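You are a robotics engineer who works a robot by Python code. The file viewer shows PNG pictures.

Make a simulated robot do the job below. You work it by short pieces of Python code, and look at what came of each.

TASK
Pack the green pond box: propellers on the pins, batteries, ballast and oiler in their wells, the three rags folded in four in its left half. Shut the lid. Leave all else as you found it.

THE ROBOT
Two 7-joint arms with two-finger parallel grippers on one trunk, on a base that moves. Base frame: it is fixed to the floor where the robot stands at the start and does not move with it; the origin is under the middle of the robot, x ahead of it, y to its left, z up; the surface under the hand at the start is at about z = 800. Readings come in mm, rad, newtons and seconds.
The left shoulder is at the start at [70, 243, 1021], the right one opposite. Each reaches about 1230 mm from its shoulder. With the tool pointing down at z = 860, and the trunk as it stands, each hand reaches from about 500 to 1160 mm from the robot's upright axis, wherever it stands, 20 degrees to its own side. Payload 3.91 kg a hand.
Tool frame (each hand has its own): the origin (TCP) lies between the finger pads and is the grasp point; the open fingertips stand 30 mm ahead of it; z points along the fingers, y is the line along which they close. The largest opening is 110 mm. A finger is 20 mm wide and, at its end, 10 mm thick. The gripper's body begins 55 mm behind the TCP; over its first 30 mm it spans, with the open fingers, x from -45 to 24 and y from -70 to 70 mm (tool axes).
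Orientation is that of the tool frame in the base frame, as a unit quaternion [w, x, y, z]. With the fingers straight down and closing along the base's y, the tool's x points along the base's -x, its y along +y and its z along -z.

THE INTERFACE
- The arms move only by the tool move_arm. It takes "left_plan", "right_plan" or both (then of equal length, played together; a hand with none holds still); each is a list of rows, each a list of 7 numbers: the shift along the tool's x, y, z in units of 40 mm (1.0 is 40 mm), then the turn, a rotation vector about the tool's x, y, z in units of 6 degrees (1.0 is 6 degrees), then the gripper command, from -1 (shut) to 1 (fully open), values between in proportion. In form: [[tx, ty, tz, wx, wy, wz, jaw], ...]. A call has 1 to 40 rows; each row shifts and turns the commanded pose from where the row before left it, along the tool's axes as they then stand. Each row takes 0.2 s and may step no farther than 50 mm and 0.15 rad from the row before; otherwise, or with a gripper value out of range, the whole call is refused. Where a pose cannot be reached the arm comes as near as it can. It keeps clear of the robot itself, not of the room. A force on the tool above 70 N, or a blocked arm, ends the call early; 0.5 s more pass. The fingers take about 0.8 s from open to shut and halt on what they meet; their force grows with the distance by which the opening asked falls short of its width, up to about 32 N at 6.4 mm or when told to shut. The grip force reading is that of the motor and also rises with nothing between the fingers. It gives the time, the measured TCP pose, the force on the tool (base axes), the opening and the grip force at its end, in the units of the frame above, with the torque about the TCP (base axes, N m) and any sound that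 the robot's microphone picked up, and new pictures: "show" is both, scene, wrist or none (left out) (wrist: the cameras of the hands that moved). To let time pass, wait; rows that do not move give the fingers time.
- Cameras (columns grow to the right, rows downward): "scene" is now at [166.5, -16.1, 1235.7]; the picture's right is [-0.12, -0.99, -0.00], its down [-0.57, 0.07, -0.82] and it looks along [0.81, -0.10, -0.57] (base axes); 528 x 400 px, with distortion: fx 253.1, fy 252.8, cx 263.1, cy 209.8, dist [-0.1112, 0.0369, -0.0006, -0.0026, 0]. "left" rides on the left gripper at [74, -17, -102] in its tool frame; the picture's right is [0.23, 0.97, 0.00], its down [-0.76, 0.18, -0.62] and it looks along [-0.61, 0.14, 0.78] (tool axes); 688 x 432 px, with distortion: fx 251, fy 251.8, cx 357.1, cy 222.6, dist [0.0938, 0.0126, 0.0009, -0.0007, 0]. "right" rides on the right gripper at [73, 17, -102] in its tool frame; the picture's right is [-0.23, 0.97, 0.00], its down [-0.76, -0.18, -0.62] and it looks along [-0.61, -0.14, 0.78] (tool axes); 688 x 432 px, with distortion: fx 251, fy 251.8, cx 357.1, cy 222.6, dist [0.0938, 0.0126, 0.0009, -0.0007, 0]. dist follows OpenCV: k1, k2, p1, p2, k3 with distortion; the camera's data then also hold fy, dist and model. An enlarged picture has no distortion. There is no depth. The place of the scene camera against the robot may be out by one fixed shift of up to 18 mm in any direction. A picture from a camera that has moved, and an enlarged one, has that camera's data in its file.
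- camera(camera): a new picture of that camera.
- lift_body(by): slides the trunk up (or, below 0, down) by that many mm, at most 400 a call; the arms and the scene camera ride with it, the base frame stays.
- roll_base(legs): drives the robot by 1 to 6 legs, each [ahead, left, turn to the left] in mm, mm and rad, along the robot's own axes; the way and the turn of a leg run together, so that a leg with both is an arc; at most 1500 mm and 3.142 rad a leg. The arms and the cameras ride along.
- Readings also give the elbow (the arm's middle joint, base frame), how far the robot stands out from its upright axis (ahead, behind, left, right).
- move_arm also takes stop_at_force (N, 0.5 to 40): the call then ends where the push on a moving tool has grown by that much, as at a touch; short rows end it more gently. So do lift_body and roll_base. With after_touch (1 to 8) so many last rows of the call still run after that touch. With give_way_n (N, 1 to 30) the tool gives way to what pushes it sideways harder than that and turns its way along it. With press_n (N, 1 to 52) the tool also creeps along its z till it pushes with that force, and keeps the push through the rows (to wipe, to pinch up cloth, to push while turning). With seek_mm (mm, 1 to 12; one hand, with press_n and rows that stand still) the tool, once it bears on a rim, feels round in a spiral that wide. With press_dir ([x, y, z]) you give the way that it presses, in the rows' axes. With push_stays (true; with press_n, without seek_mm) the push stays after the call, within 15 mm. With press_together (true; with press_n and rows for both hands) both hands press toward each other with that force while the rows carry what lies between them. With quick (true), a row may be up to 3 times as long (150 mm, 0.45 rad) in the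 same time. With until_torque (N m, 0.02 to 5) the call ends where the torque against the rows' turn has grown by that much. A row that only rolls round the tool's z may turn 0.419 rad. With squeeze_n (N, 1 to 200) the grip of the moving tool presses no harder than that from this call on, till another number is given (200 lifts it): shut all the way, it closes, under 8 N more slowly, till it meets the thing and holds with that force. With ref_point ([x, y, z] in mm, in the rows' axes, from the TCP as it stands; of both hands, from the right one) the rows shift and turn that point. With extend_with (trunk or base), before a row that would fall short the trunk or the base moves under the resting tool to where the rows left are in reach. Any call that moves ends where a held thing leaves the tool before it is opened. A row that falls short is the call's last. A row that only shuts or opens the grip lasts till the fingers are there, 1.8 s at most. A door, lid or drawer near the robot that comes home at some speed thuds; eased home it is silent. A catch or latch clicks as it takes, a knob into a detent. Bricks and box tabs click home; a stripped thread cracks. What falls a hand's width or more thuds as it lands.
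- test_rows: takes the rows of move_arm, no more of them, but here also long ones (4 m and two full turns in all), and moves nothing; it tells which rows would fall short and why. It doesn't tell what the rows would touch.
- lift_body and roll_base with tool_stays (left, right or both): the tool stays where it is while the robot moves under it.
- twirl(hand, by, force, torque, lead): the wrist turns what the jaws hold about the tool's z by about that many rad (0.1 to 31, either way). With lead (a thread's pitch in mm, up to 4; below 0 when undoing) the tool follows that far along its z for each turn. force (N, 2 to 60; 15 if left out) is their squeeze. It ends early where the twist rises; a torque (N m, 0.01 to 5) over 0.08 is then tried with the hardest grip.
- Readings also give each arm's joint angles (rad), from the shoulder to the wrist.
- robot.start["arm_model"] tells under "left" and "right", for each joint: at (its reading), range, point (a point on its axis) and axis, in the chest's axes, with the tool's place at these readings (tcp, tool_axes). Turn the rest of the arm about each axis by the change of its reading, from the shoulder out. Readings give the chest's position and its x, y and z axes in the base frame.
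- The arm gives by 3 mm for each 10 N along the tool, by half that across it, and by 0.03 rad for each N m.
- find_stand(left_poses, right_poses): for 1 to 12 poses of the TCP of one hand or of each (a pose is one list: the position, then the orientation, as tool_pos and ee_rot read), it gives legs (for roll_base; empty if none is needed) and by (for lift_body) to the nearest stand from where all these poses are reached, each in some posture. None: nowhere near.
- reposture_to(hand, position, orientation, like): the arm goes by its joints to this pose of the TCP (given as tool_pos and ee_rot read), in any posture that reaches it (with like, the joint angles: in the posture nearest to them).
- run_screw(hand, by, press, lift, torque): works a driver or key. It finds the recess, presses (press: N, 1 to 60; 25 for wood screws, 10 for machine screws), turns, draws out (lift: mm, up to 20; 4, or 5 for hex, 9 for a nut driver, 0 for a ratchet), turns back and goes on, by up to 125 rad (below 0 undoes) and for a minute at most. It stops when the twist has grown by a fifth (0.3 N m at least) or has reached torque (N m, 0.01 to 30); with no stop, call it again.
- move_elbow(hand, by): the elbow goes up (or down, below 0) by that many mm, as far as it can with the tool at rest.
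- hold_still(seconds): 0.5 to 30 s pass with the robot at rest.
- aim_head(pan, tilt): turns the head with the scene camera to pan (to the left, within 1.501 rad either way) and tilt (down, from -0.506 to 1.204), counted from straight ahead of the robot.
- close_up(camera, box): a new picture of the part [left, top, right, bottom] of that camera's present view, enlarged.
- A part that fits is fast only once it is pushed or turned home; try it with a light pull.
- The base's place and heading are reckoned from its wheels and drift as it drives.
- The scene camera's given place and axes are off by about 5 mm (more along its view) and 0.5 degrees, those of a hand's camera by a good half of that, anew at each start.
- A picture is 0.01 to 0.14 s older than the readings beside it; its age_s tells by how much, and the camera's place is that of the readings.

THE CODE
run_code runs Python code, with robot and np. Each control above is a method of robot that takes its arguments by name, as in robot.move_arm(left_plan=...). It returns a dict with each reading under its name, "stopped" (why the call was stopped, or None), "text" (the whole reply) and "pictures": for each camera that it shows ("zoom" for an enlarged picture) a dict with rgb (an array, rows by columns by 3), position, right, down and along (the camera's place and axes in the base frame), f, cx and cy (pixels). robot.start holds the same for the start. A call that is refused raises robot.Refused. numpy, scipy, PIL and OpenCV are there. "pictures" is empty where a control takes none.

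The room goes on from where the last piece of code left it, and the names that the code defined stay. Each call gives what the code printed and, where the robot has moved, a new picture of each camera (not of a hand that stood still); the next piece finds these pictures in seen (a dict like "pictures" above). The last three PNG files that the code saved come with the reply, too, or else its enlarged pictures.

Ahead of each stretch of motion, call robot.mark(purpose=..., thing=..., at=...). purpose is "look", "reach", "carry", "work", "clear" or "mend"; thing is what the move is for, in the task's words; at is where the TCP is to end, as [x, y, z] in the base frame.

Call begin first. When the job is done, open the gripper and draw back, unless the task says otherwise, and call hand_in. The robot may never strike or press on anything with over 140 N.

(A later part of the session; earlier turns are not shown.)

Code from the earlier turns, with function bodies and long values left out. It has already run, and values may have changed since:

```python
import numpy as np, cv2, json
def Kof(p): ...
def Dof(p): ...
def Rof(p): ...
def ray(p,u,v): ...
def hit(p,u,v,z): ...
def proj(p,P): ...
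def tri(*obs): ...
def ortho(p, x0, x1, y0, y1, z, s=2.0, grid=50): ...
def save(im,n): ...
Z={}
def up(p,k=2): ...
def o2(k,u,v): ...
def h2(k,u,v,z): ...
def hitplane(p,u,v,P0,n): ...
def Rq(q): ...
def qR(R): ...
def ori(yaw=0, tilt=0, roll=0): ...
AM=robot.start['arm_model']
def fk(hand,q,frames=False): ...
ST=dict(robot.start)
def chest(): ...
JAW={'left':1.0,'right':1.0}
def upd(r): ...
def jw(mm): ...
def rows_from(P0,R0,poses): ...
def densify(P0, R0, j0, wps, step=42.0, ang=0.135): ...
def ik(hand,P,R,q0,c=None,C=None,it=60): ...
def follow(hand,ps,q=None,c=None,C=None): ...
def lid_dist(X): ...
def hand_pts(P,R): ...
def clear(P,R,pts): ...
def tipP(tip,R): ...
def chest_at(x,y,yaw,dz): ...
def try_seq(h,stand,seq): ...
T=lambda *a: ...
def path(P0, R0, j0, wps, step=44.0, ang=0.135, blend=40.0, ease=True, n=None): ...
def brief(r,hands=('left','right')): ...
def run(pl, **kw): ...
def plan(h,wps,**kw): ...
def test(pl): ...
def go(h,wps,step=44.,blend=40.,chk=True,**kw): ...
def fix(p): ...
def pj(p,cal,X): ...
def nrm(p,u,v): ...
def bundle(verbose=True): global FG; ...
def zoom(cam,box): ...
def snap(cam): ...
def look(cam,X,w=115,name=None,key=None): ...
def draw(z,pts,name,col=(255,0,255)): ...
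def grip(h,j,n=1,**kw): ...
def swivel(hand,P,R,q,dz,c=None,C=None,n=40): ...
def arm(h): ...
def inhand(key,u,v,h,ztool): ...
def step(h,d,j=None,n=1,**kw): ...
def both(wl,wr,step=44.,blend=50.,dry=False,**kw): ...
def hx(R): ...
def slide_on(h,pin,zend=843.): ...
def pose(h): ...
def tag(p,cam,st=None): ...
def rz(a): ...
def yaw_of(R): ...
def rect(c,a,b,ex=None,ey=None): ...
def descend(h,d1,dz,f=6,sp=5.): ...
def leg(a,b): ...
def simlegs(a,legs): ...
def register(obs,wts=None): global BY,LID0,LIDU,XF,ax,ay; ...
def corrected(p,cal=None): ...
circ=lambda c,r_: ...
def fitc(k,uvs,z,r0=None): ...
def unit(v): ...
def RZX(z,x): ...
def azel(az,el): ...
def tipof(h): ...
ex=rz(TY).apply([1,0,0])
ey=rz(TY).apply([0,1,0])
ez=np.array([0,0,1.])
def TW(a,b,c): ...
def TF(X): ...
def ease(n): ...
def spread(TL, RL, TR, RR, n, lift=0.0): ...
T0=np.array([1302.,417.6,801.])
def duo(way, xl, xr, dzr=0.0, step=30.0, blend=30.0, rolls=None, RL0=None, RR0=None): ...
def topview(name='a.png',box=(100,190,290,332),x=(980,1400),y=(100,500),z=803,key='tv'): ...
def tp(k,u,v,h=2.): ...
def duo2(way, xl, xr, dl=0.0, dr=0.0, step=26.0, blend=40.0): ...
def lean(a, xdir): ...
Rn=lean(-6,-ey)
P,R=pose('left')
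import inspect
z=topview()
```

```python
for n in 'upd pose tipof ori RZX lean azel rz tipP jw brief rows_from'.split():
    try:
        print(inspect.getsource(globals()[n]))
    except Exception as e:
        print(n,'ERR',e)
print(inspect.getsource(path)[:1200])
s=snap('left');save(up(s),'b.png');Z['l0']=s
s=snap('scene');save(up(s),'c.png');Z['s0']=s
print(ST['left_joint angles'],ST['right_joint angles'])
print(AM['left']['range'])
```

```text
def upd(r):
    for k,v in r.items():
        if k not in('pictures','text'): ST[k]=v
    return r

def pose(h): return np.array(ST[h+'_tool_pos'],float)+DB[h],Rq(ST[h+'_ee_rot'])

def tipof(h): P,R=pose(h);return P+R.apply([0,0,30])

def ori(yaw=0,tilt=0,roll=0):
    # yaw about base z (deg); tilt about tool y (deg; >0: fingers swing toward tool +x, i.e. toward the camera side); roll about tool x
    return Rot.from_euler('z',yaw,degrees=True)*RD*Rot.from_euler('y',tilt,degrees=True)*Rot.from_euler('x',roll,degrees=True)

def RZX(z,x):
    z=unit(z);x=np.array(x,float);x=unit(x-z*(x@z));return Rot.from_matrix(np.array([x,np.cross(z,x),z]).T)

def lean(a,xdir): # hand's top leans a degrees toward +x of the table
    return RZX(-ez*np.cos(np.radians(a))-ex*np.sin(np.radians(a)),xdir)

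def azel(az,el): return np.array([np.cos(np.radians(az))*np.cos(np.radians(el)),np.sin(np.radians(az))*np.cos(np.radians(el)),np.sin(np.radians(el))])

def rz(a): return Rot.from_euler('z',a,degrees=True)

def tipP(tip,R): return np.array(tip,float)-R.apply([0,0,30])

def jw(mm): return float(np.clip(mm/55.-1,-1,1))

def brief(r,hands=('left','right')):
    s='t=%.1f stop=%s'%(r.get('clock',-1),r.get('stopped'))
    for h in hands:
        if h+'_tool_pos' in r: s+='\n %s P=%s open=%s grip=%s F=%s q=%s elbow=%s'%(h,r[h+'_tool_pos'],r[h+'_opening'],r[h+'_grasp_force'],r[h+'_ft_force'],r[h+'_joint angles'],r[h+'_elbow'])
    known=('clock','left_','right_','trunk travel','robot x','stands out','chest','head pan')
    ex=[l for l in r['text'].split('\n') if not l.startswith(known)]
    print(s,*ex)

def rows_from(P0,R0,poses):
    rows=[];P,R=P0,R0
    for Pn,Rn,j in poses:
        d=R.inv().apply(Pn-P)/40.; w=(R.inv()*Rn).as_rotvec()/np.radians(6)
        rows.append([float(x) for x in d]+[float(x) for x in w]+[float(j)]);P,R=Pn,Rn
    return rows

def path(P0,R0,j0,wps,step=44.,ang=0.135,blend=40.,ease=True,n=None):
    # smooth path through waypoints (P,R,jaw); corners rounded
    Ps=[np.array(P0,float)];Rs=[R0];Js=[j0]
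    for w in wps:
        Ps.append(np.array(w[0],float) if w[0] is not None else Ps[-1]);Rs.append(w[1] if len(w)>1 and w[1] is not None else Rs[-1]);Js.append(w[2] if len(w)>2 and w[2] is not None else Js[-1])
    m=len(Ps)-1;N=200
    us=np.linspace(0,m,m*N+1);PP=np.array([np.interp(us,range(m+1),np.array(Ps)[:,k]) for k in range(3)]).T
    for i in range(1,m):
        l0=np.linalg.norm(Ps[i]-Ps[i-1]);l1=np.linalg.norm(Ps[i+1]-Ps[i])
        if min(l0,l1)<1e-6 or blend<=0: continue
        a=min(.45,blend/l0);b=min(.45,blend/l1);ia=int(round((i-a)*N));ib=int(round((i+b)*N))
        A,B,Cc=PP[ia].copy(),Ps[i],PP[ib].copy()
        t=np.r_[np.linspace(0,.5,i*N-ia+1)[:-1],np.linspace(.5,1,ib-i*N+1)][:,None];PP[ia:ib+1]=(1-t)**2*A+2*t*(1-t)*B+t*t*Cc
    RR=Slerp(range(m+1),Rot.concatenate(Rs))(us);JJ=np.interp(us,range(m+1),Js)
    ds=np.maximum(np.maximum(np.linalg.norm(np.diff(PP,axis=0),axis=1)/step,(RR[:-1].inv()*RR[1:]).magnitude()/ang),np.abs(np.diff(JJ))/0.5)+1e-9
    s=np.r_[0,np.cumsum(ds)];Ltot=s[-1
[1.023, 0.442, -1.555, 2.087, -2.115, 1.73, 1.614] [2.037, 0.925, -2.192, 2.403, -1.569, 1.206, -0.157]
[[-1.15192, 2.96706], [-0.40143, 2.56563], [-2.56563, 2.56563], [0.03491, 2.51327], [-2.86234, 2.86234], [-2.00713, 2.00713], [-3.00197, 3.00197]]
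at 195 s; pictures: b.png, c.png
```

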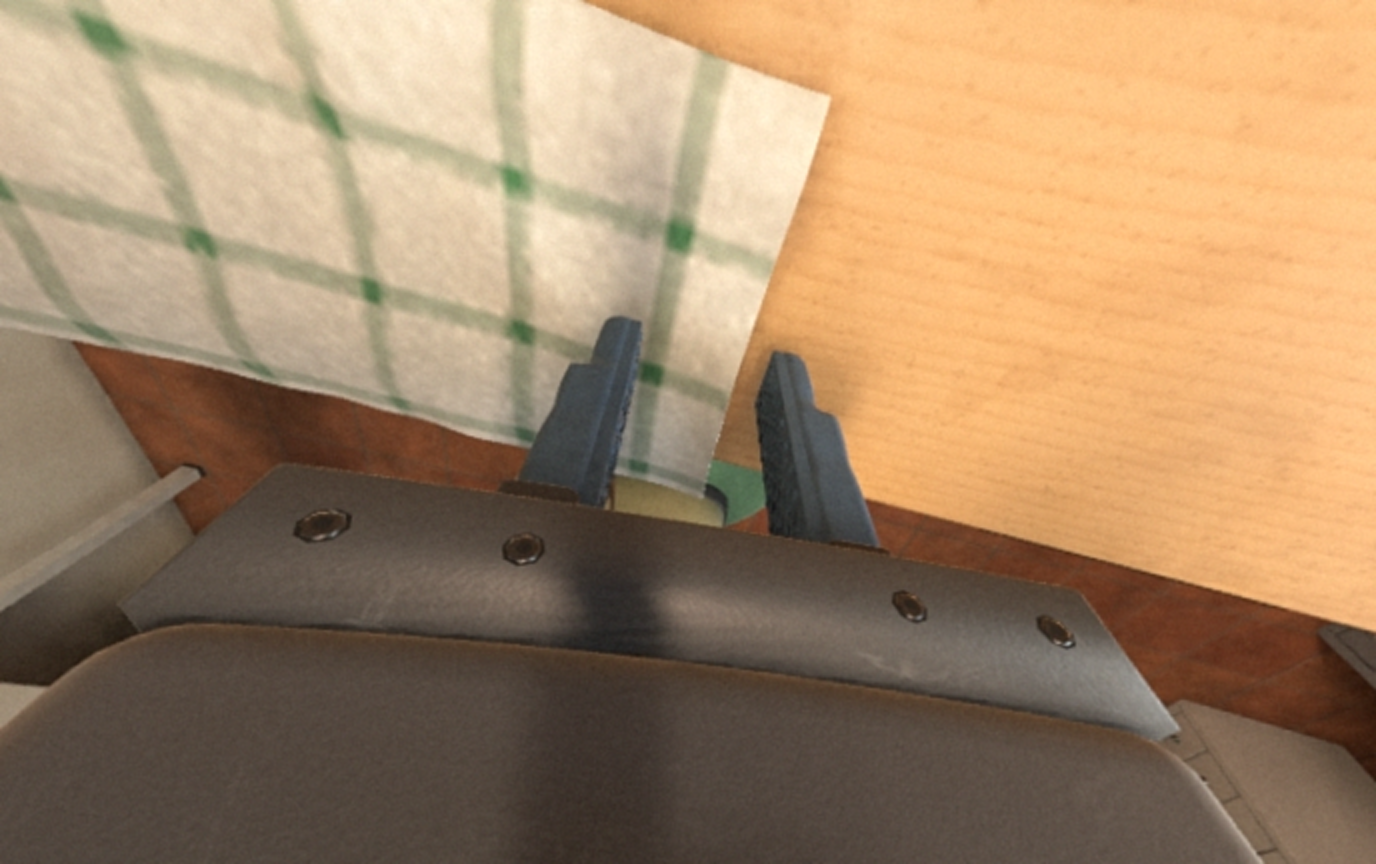

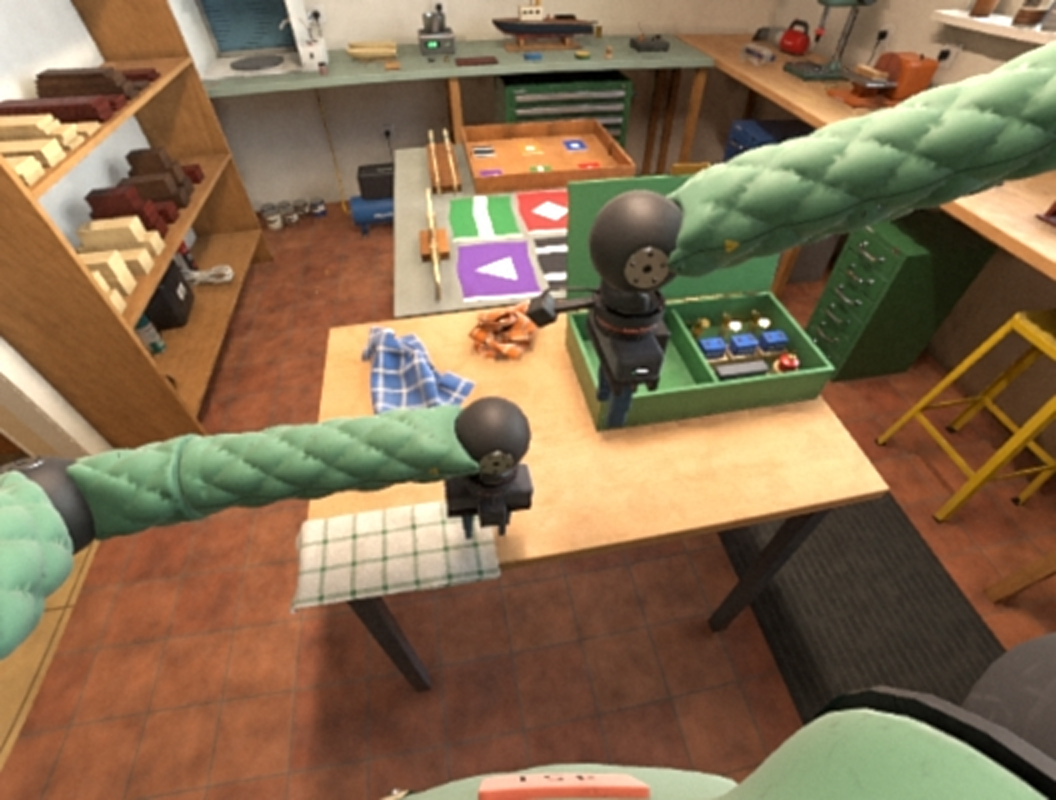

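```python
robot.mark(purpose='reach',thing='white rag',at=[float(v) for v in pose('left')[0]-[0,0,11]])
j=JAW['left']
r=step('left',[0,0,-7])
r=upd(robot.move_arm(left_plan=[[0,0,0,0,0,0,j]]*2,press_n=7));brief(r,['left']);print(TF(tipof('left')))
s=snap('left');save(up(s),'b.png')
```

```text
t=195.8 stop=None
 left P=[1036.7, 353.2, 836.4] open=37.4 grip=0.0 F=[0.3, 0.2, 0.1] q=[1.016, 0.442, -1.56, 2.079, -2.126, 1.721, 1.609] elbow=[1516.0, 408.0, 1029.0] left joints allow a turn about the tool's z of: [4.887, -1.571]
t=196.5 stop=None
 left P=[1036.7, 352.9, 833.1] open=37.1 grip=0.0 F=[1.6, -0.6, 1.6] q=[1.012, 0.442, -1.564, 2.075, -2.131, 1.717, 1.607] elbow=[1516.0, 409.0, 1028.0] left joints allow a turn about the tool's z of: [4.887, -1.571]
[-266.   -48.8    2.3]
at 196 s; pictures: scene, left, b.png
```

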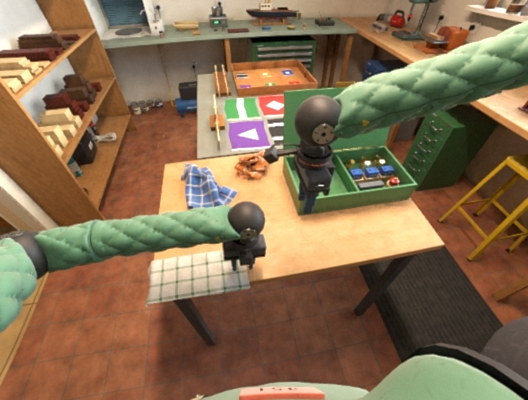

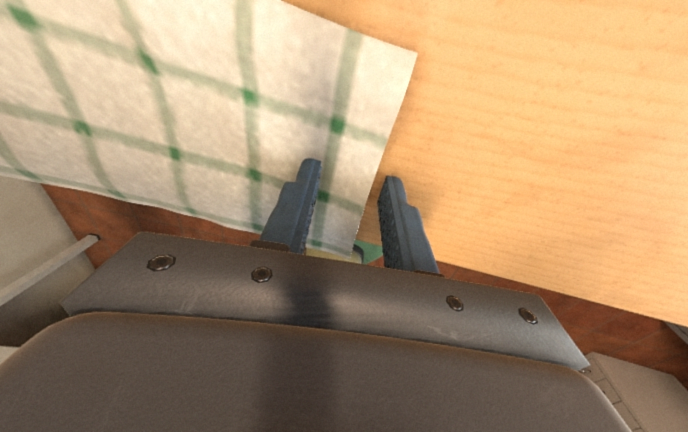

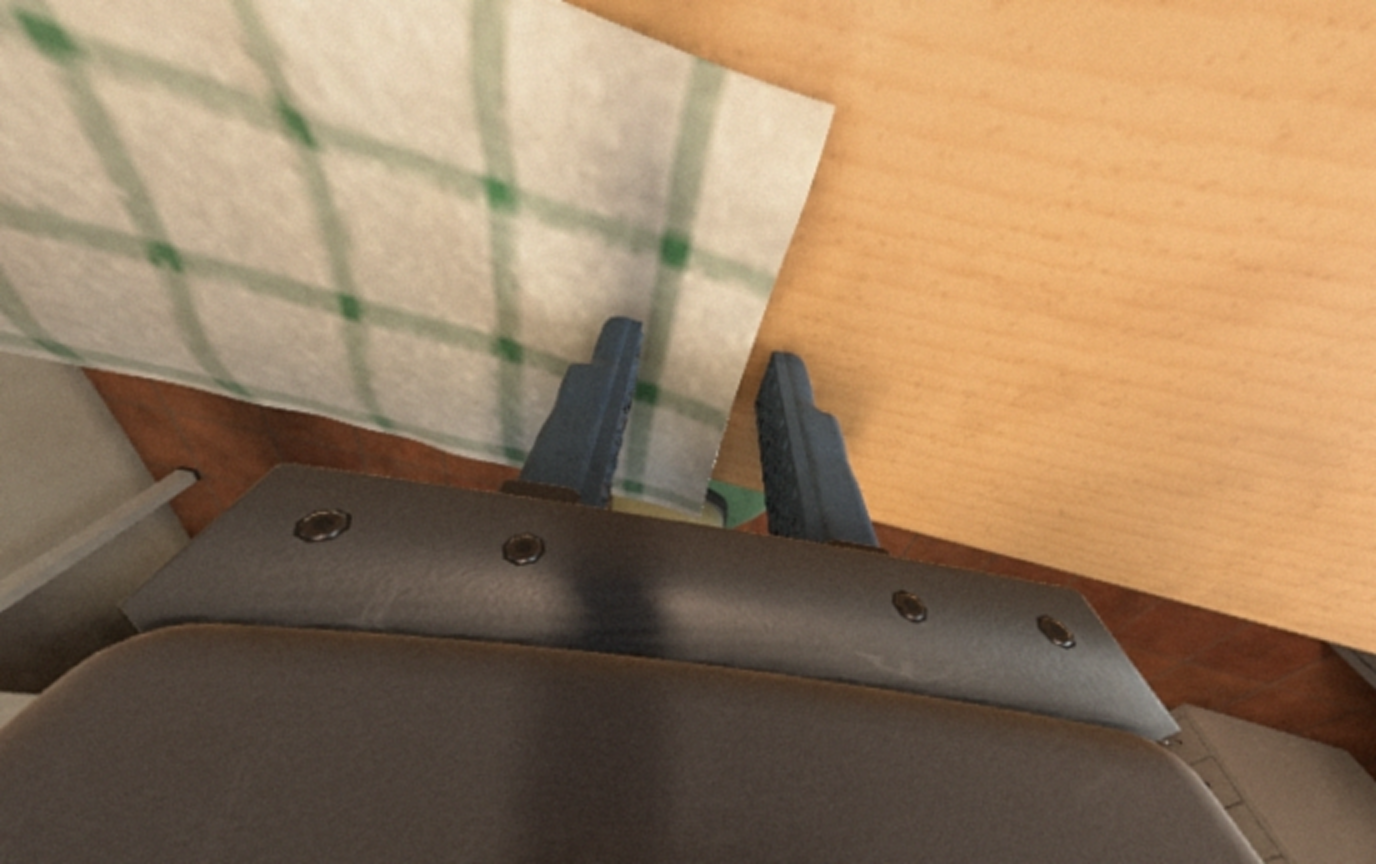

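```python
robot.mark(purpose='work',thing='white rag',at=[float(v) for v in pose('left')[0]])
j=JAW['left']
r=upd(robot.move_arm(left_plan=[[0,0,0,0,0,0,j]]*2+[[0,0,0,0,0,0,-1]],press_n=7));JAW['left']=-1;brief(r,['left']);print(TF(tipof('left')))
s=snap('left');save(up(s),'b.png')
z=zoom('left',[260,100,440,260]);save(up(z),'c.png')
topview()
```

```text
t=197.6 stop=None
 left P=[1036.3, 353.9, 835.0] open=6.6 grip=32.5 F=[-1.4, 0.7, 12.3] q=[1.012, 0.443, -1.562, 2.077, -2.131, 1.716, 1.607] elbow=[1516.0, 409.0, 1028.0] left joints allow a turn about the tool's z of: [4.887, -1.571]
[-266.4  -47.9    4.2]
at 198 s; pictures: scene, left, b.png, c.png, a.png
```

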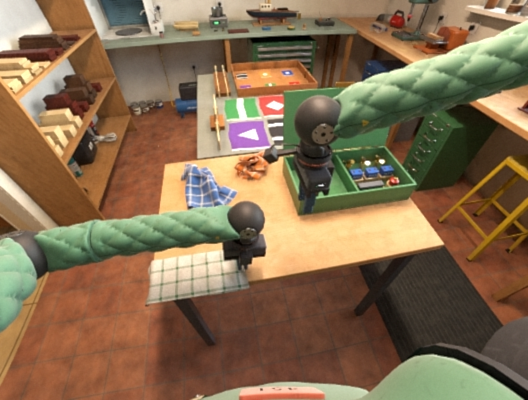

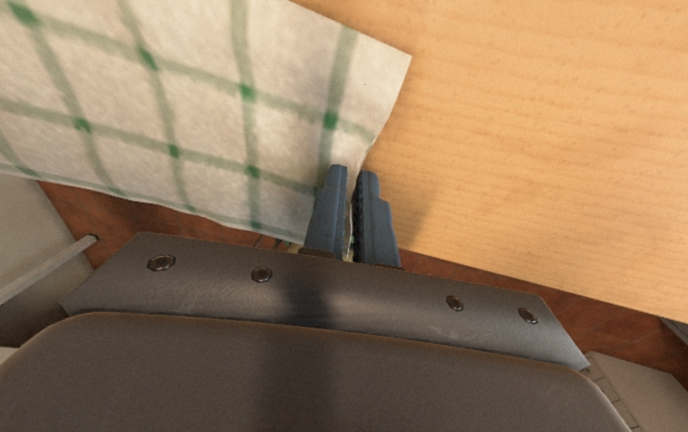

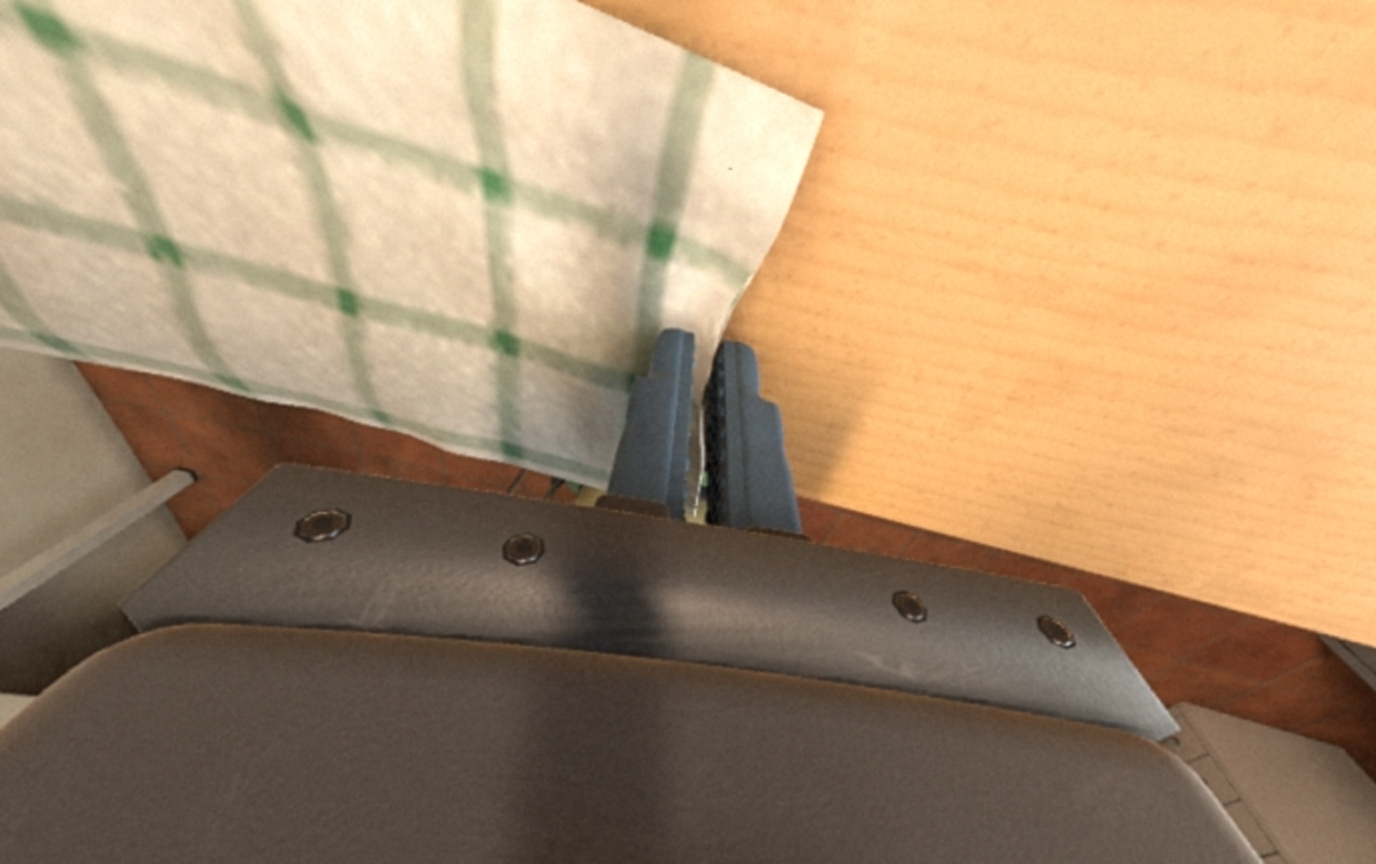

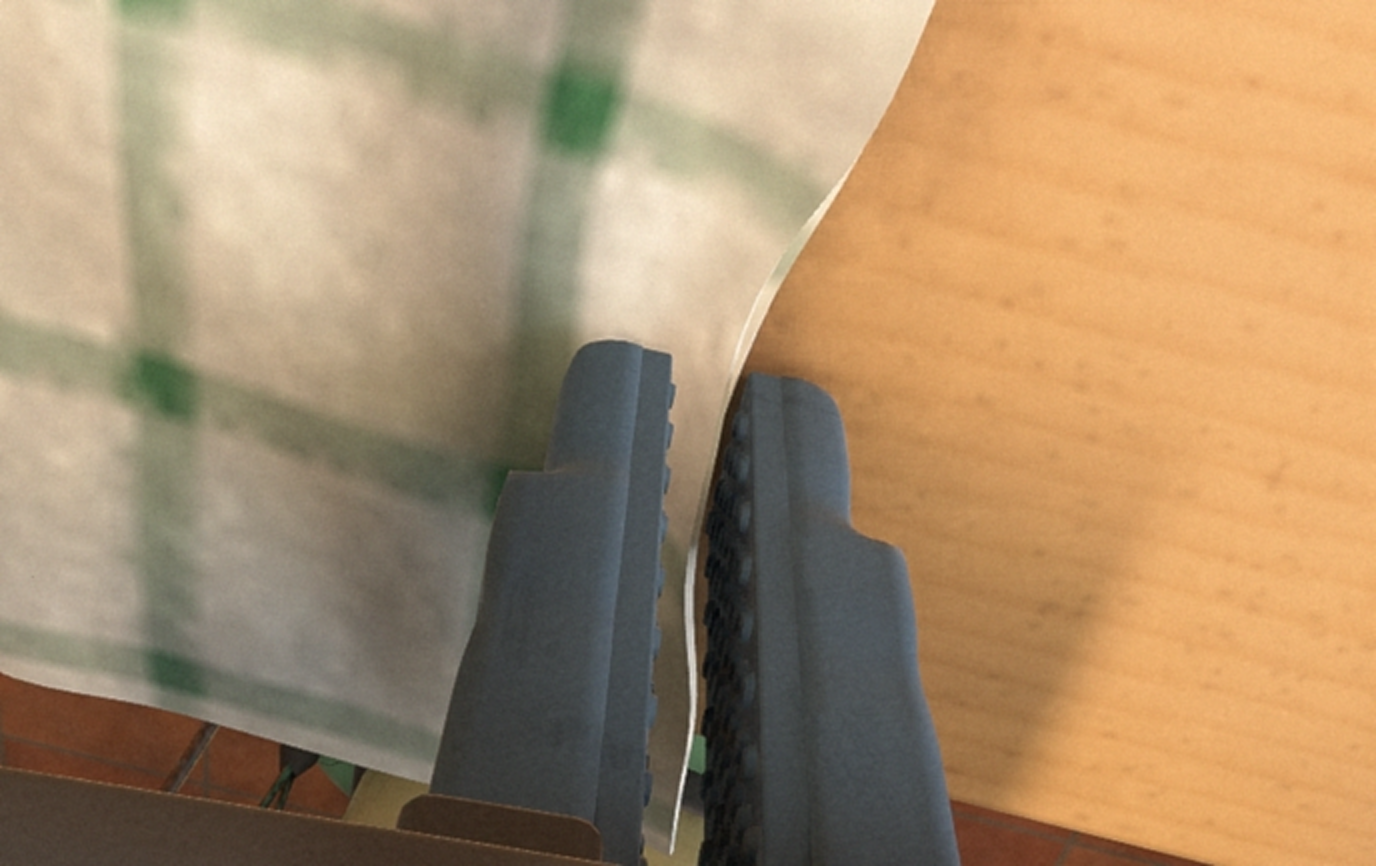

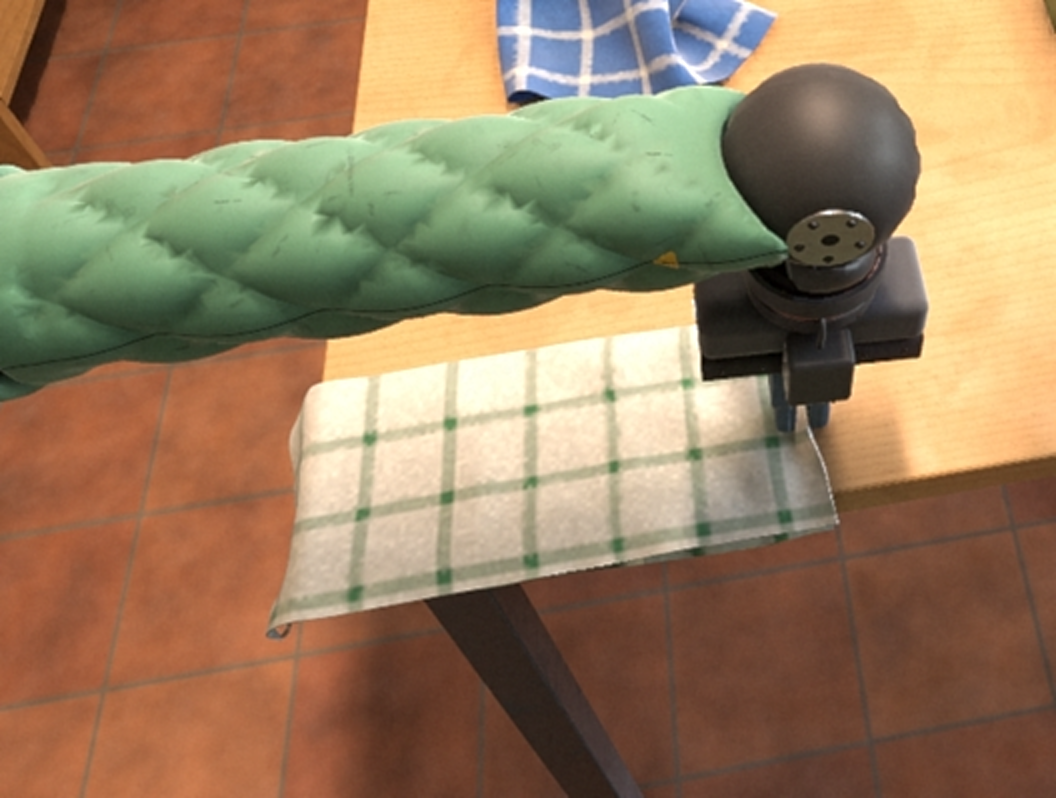

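```python
R1=lean(2,-ey);tip=TW(-250,-48,55)
robot.mark(purpose='work',thing='white rag',at=[float(v) for v in tipP(tip,R1)])
r=go('left',[(tipP(TW(-264,-48,22),lean(-4,-ey)),lean(-4,-ey),-1),(tipP(tip,R1),R1,-1)],step=20,blend=15)
s=snap('left');save(up(s),'b.png')
z=look('scene',tip,w=90,name='c.png',key='f1')
topview()
```

```text
4 rows: every row is in reach
t=199.0 stop=None
 left P=[1057.2, 354.6, 881.6] open=2.3 grip=31.9 F=[0.5, 0.3, 0.0] q=[1.018, 0.534, -1.477, 2.175, -2.08, 1.641, 1.573] elbow=[1560.0, 427.0, 1043.0] left joints allow a turn about the tool's z of: [4.887, -1.745]
at 199 s; pictures: scene, left, b.png, c.png, a.png
```

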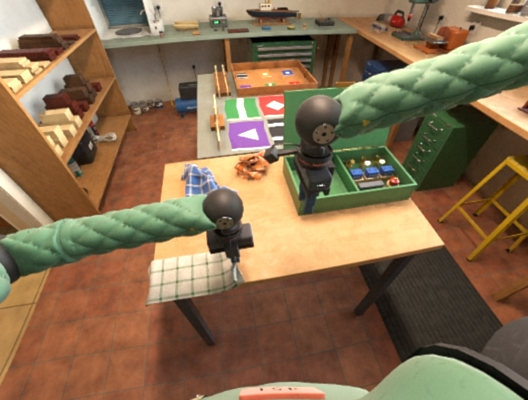

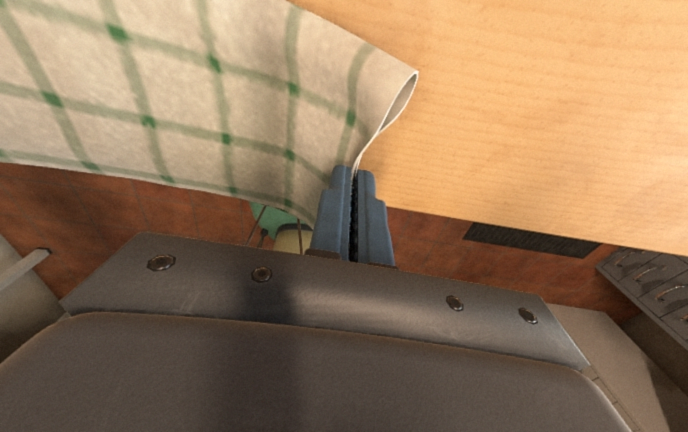

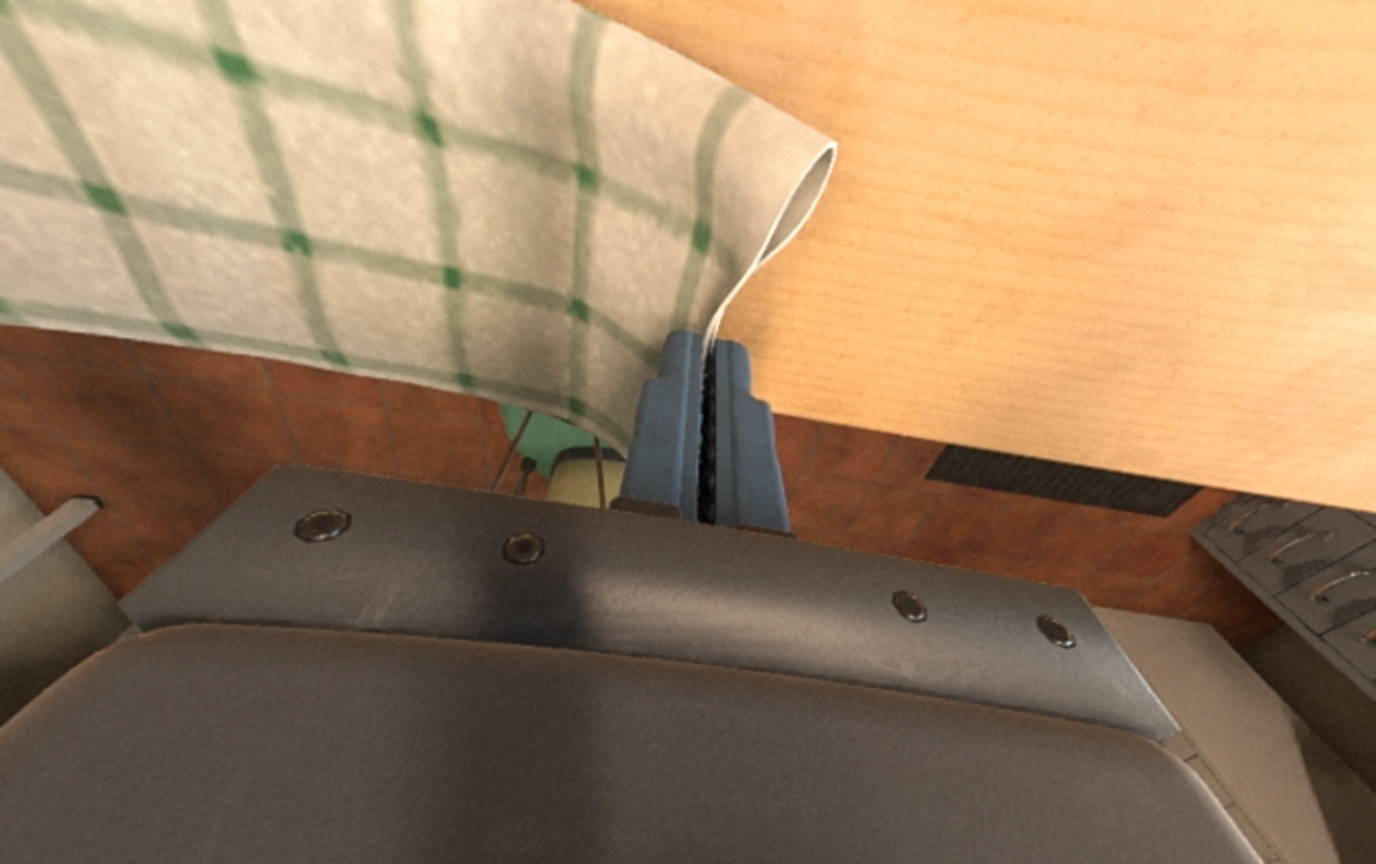

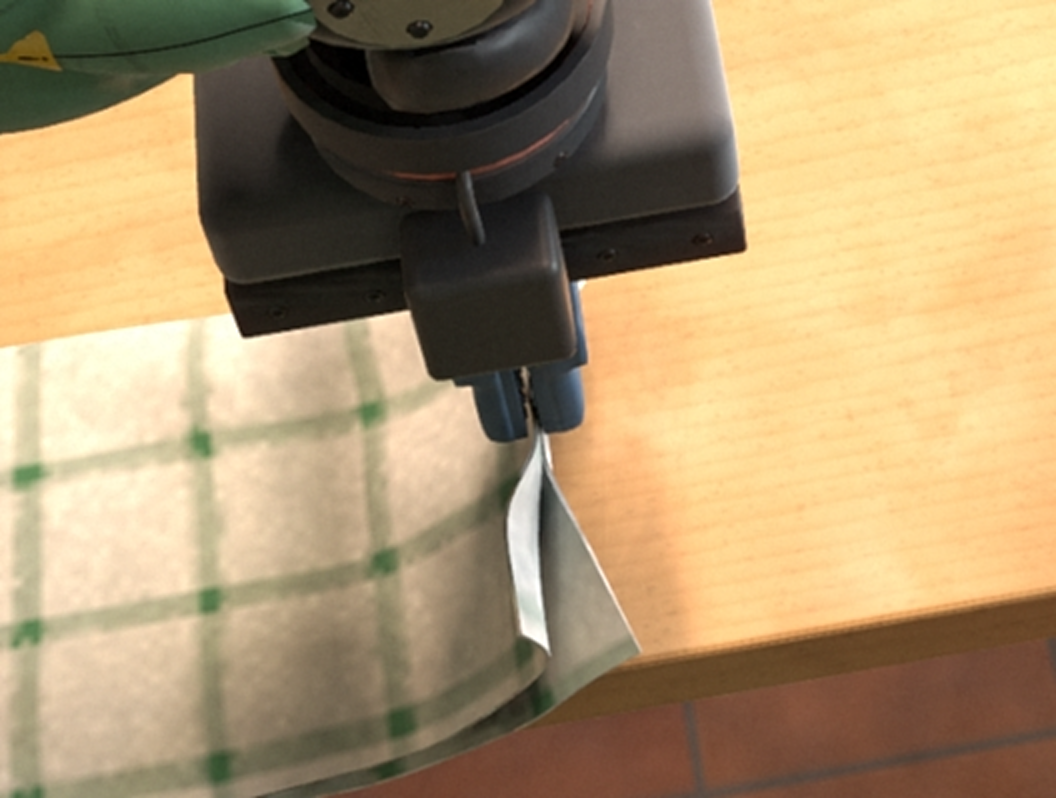

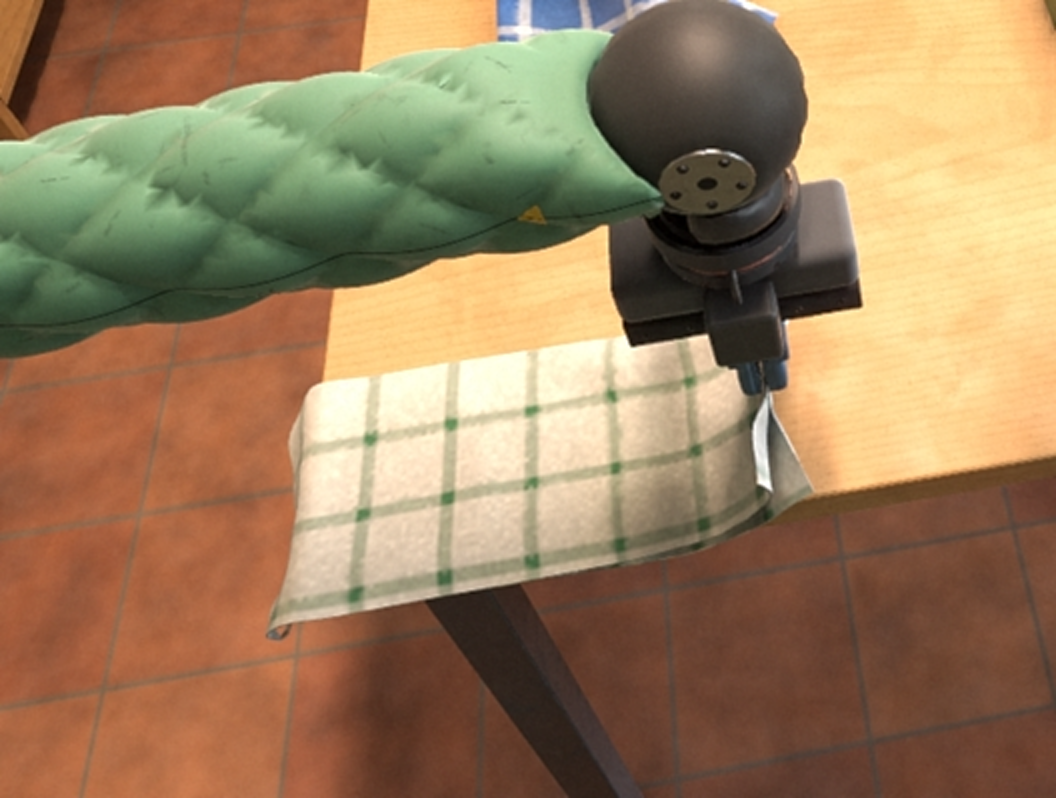

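```python
def lw(x,y,h,a,xd=None,j=-1):
    R=lean(a,-ey if xd is None else xd);return (TW(x,y,h),R,j)
def tpath(h,W,step=30.,blend=40.,n=None):
    return [(tipP(P,R),R,j) for P,R,j in path(tipof(h),pose(h)[1],JAW[h],W,step=step,blend=blend,n=n)]
W=[lw(-195,-48,112,12),lw(-100,-48,122,28),lw(-25,-48,75,46),lw(18,-48,38,58)]
ps=tpath('left',W,step=26)
test({'left':ps})
for q,e,pts in follow('left',ps)[::3]: print(np.round(q,2),round(e,4),np.round(pts[3]))
```

```text
14 rows: every row is in reach
[ 1.   0.6 -1.5  2.2 -2.1  1.6  1.6] 0.0 [1571.  431. 1046.]
[ 1.   0.7 -1.4  2.3 -2.   1.5  1.4] 0.0 [1649.  483. 1073.]
[ 0.9  1.  -1.2  2.3 -1.9  1.2  1.2] 0.0 [1735.  585. 1102.]
[ 0.8  1.2 -1.2  2.3 -1.6  0.9  0.8] 0.0 [1784.  685. 1133.]
[ 0.6  1.3 -1.1  2.1 -1.1  0.7  0.2] 0.0 [1799.  741. 1142.]
at 199 s; pictures: scene
```

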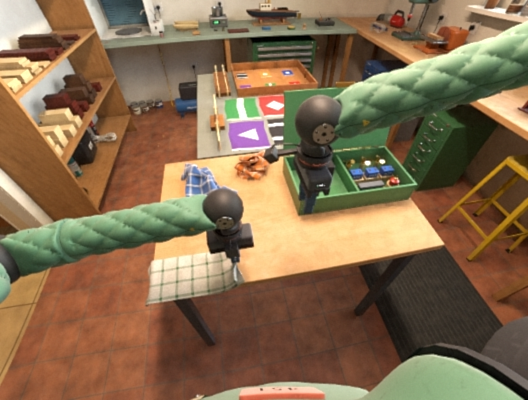

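```python
for uv in [(200,425),(270,262),(110,450),(98,548),(0,700),(60,600)]:
    print(uv,np.round(h2('s0',*uv,0)))
print(ST['stands out'] if 'stands out' in ST else [k for k in ST])
print(Z['s0']['position'])
```

```text
(200, 425) [2181. -692.    0.]
(270, 262) [ 2171. -1903.     0.]
(110, 450) [2517. -601.    0.]
(98, 548) [2375. -164.    0.]
(0, 700) [2441.  290.    0.]
(60, 600) [2420.   12.    0.]
[620.0, 270.0, 560.0, 750.0]
[1015.9  718.9 1478. ]
at 199 s; pictures: none, as the robot has not moved
```

```python
robot.mark(purpose='work',thing='white rag',at=[float(v) for v in ps[-1][0]])
r=run({'left':ps})
s=snap('left');save(up(s),'b.png');Z['l1']=s
z=look('scene',TW(-50,-48,10),w=110,name='c.png',key='f1')
print(TF(tipof('left')))
```

```text
t=202.8 stop=None
 left P=[1349.4, 374.1, 854.9] open=2.3 grip=31.7 F=[1.0, 0.0, -0.3] q=[0.536, 1.286, -1.124, 2.089, -0.995, 0.705, 0.122] elbow=[1800.0, 754.0, 1145.0] left joints allow a turn about the tool's z of: [3.316, -2.967]
[ 18.7 -48.   37.9]
at 203 s; pictures: scene, left, b.png, c.png
```

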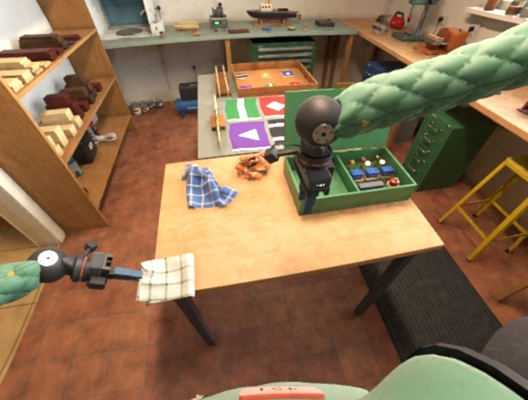

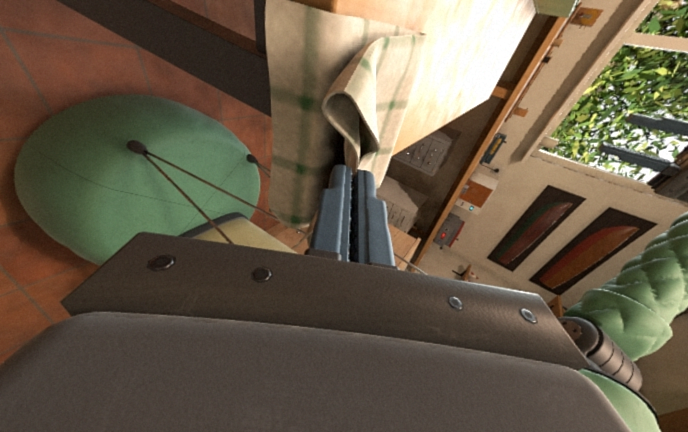

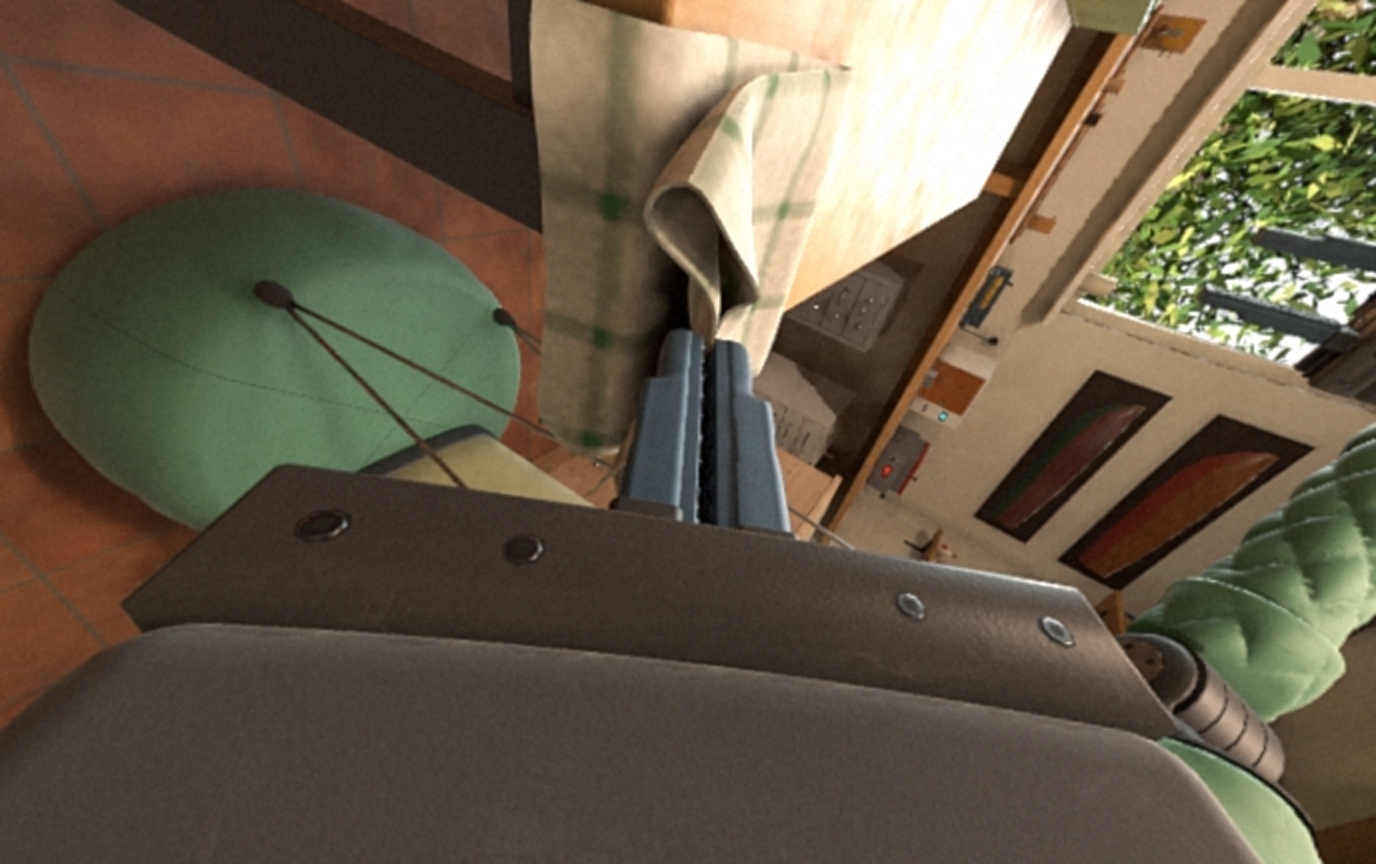

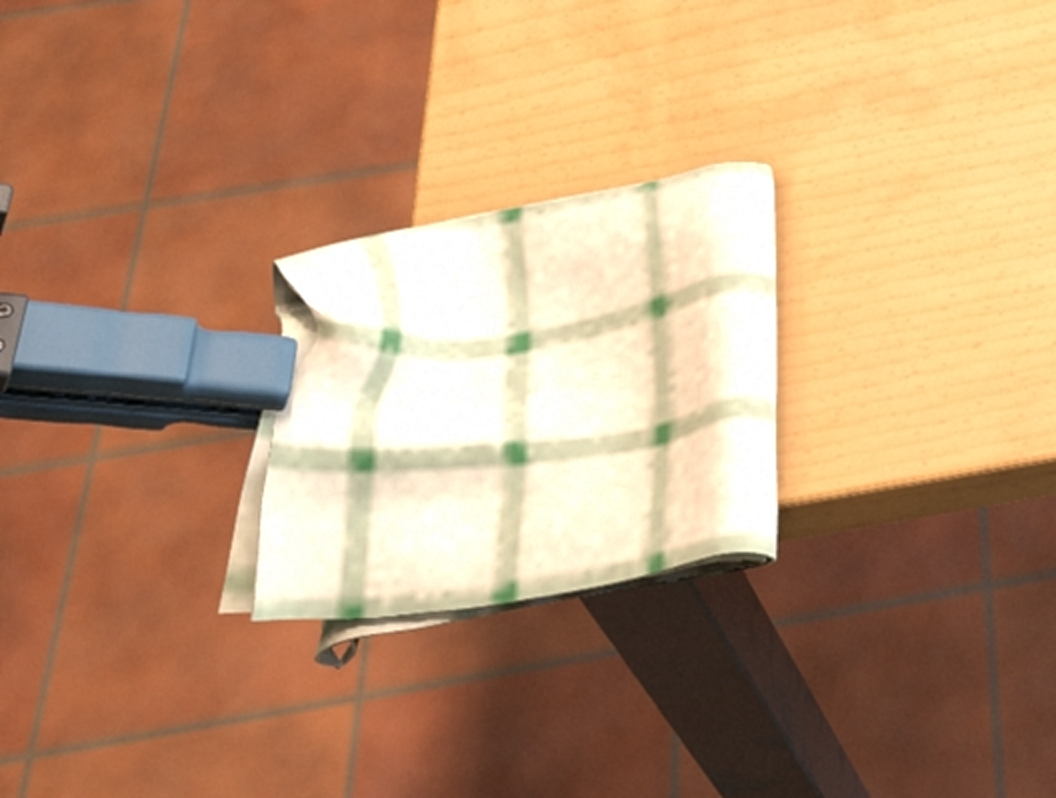

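```python
for uv in [(370,439),(450,424),(532,411),(611,396),(362,514),(446,497),(531,483),(614,467),(356,595),(444,578)]:
    print(uv,np.round(tp('tv',*uv,3),1))
for uv,h in [((518,343),12),((515,453),12),((657,304),12),((662,433),12),((391,340),22),((362,459),22),((505,592),10),((656,563),10),((777,400),10),((770,170),10),((776,555),10),((510,214),12),((650,186),12)]:
    print(uv,np.round(tp('f1',*uv,h),1))
print(np.round(TF(T(('f1',391,340),('l1',783,210))),1))
```

```text
(370, 439) [-29.2 -77.    3. ]
(450, 424) [-72.5 -78.3   3. ]
(532, 411) [-117.5  -78.2    3. ]
(611, 396) [-161.5  -79.7    3. ]
(362, 514) [-28.7 -32.8   3. ]
(446, 497) [-72.3 -34.5   3. ]
(531, 483) [-117.2  -34.4    3. ]
(614, 467) [-161.7  -35.6    3. ]
(356, 595) [-29.5  11.5   3. ]
(444, 578) [-73.3  10.6   3. ]
(518, 343) [-41.  -63.7  12. ]
(515, 453) [-42.9 -25.7  12. ]
(657, 304) [-84.4 -69.8  12. ]
(662, 433) [-87.4 -24.3  12. ]
(391, 340) [ -4.7 -66.2  22. ]
(362, 459) [ -0.4 -26.9  22. ]
(505, 592) [-42.6  17.5  10. ]
(656, 563) [-86.5  16.6  10. ]
(777, 400) [-122.3  -30.    10. ]
(770, 170) [-119.9 -115.4   10. ]
(776, 555) [-122.    20.6   10. ]
(510, 214) [ -34.9 -112.5   12. ]
(650, 186) [ -80.5 -115.    12. ]
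Traceback (most recent call last):
  File "code103", line 5, in <module>
    print(np.round(TF(T(('f1',391,340),('l1',783,210))),1))
                   ~~^^^^^^^^^^^^^^^^^^^^^^^^^^^^^^^^^^
  File "code81", line 5, in TF
    def TF(X): d=np.array(X,float)-T0;return np.array([d@ex,d@ey,d[2]])
                 ~~~~~~~~^^^^^^^^^
ValueError: setting an array element with a sequence. The requested array has an inhomogeneous shape after 1 dimensions. The detected shape was (2,) + inhomogeneous part.
at 203 s; pictures: none, as the robot has not moved
```

```python
W=[lw(37,-49,15,68)]
ps=tpath('left',W,step=14)
robot.mark(purpose='work',thing='white rag',at=[float(v) for v in ps[-1][0]])
if test({'left':ps}): r=run({'left':ps})
z=look('scene',TW(-50,-48,10),w=110,name='c.png',key='f1')
s=snap('left');save(up(s),'b.png');Z['l1']=s
print(TF(tipof('left')))
```

```text
4 rows: every row is in reach
t=204.2 stop=None
 left P=[1369.3, 373.3, 827.5] open=2.3 grip=31.8 F=[0.7, 0.2, -0.2] q=[0.401, 1.255, -1.037, 1.97, -0.689, 0.784, -0.213] elbow=[1794.0, 765.0, 1119.0] left joints allow a turn about the tool's z of: [3.142, -3.491]
[ 36.1 -49.8  15.4]
at 204 s; pictures: scene, left, c.png, b.png
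```

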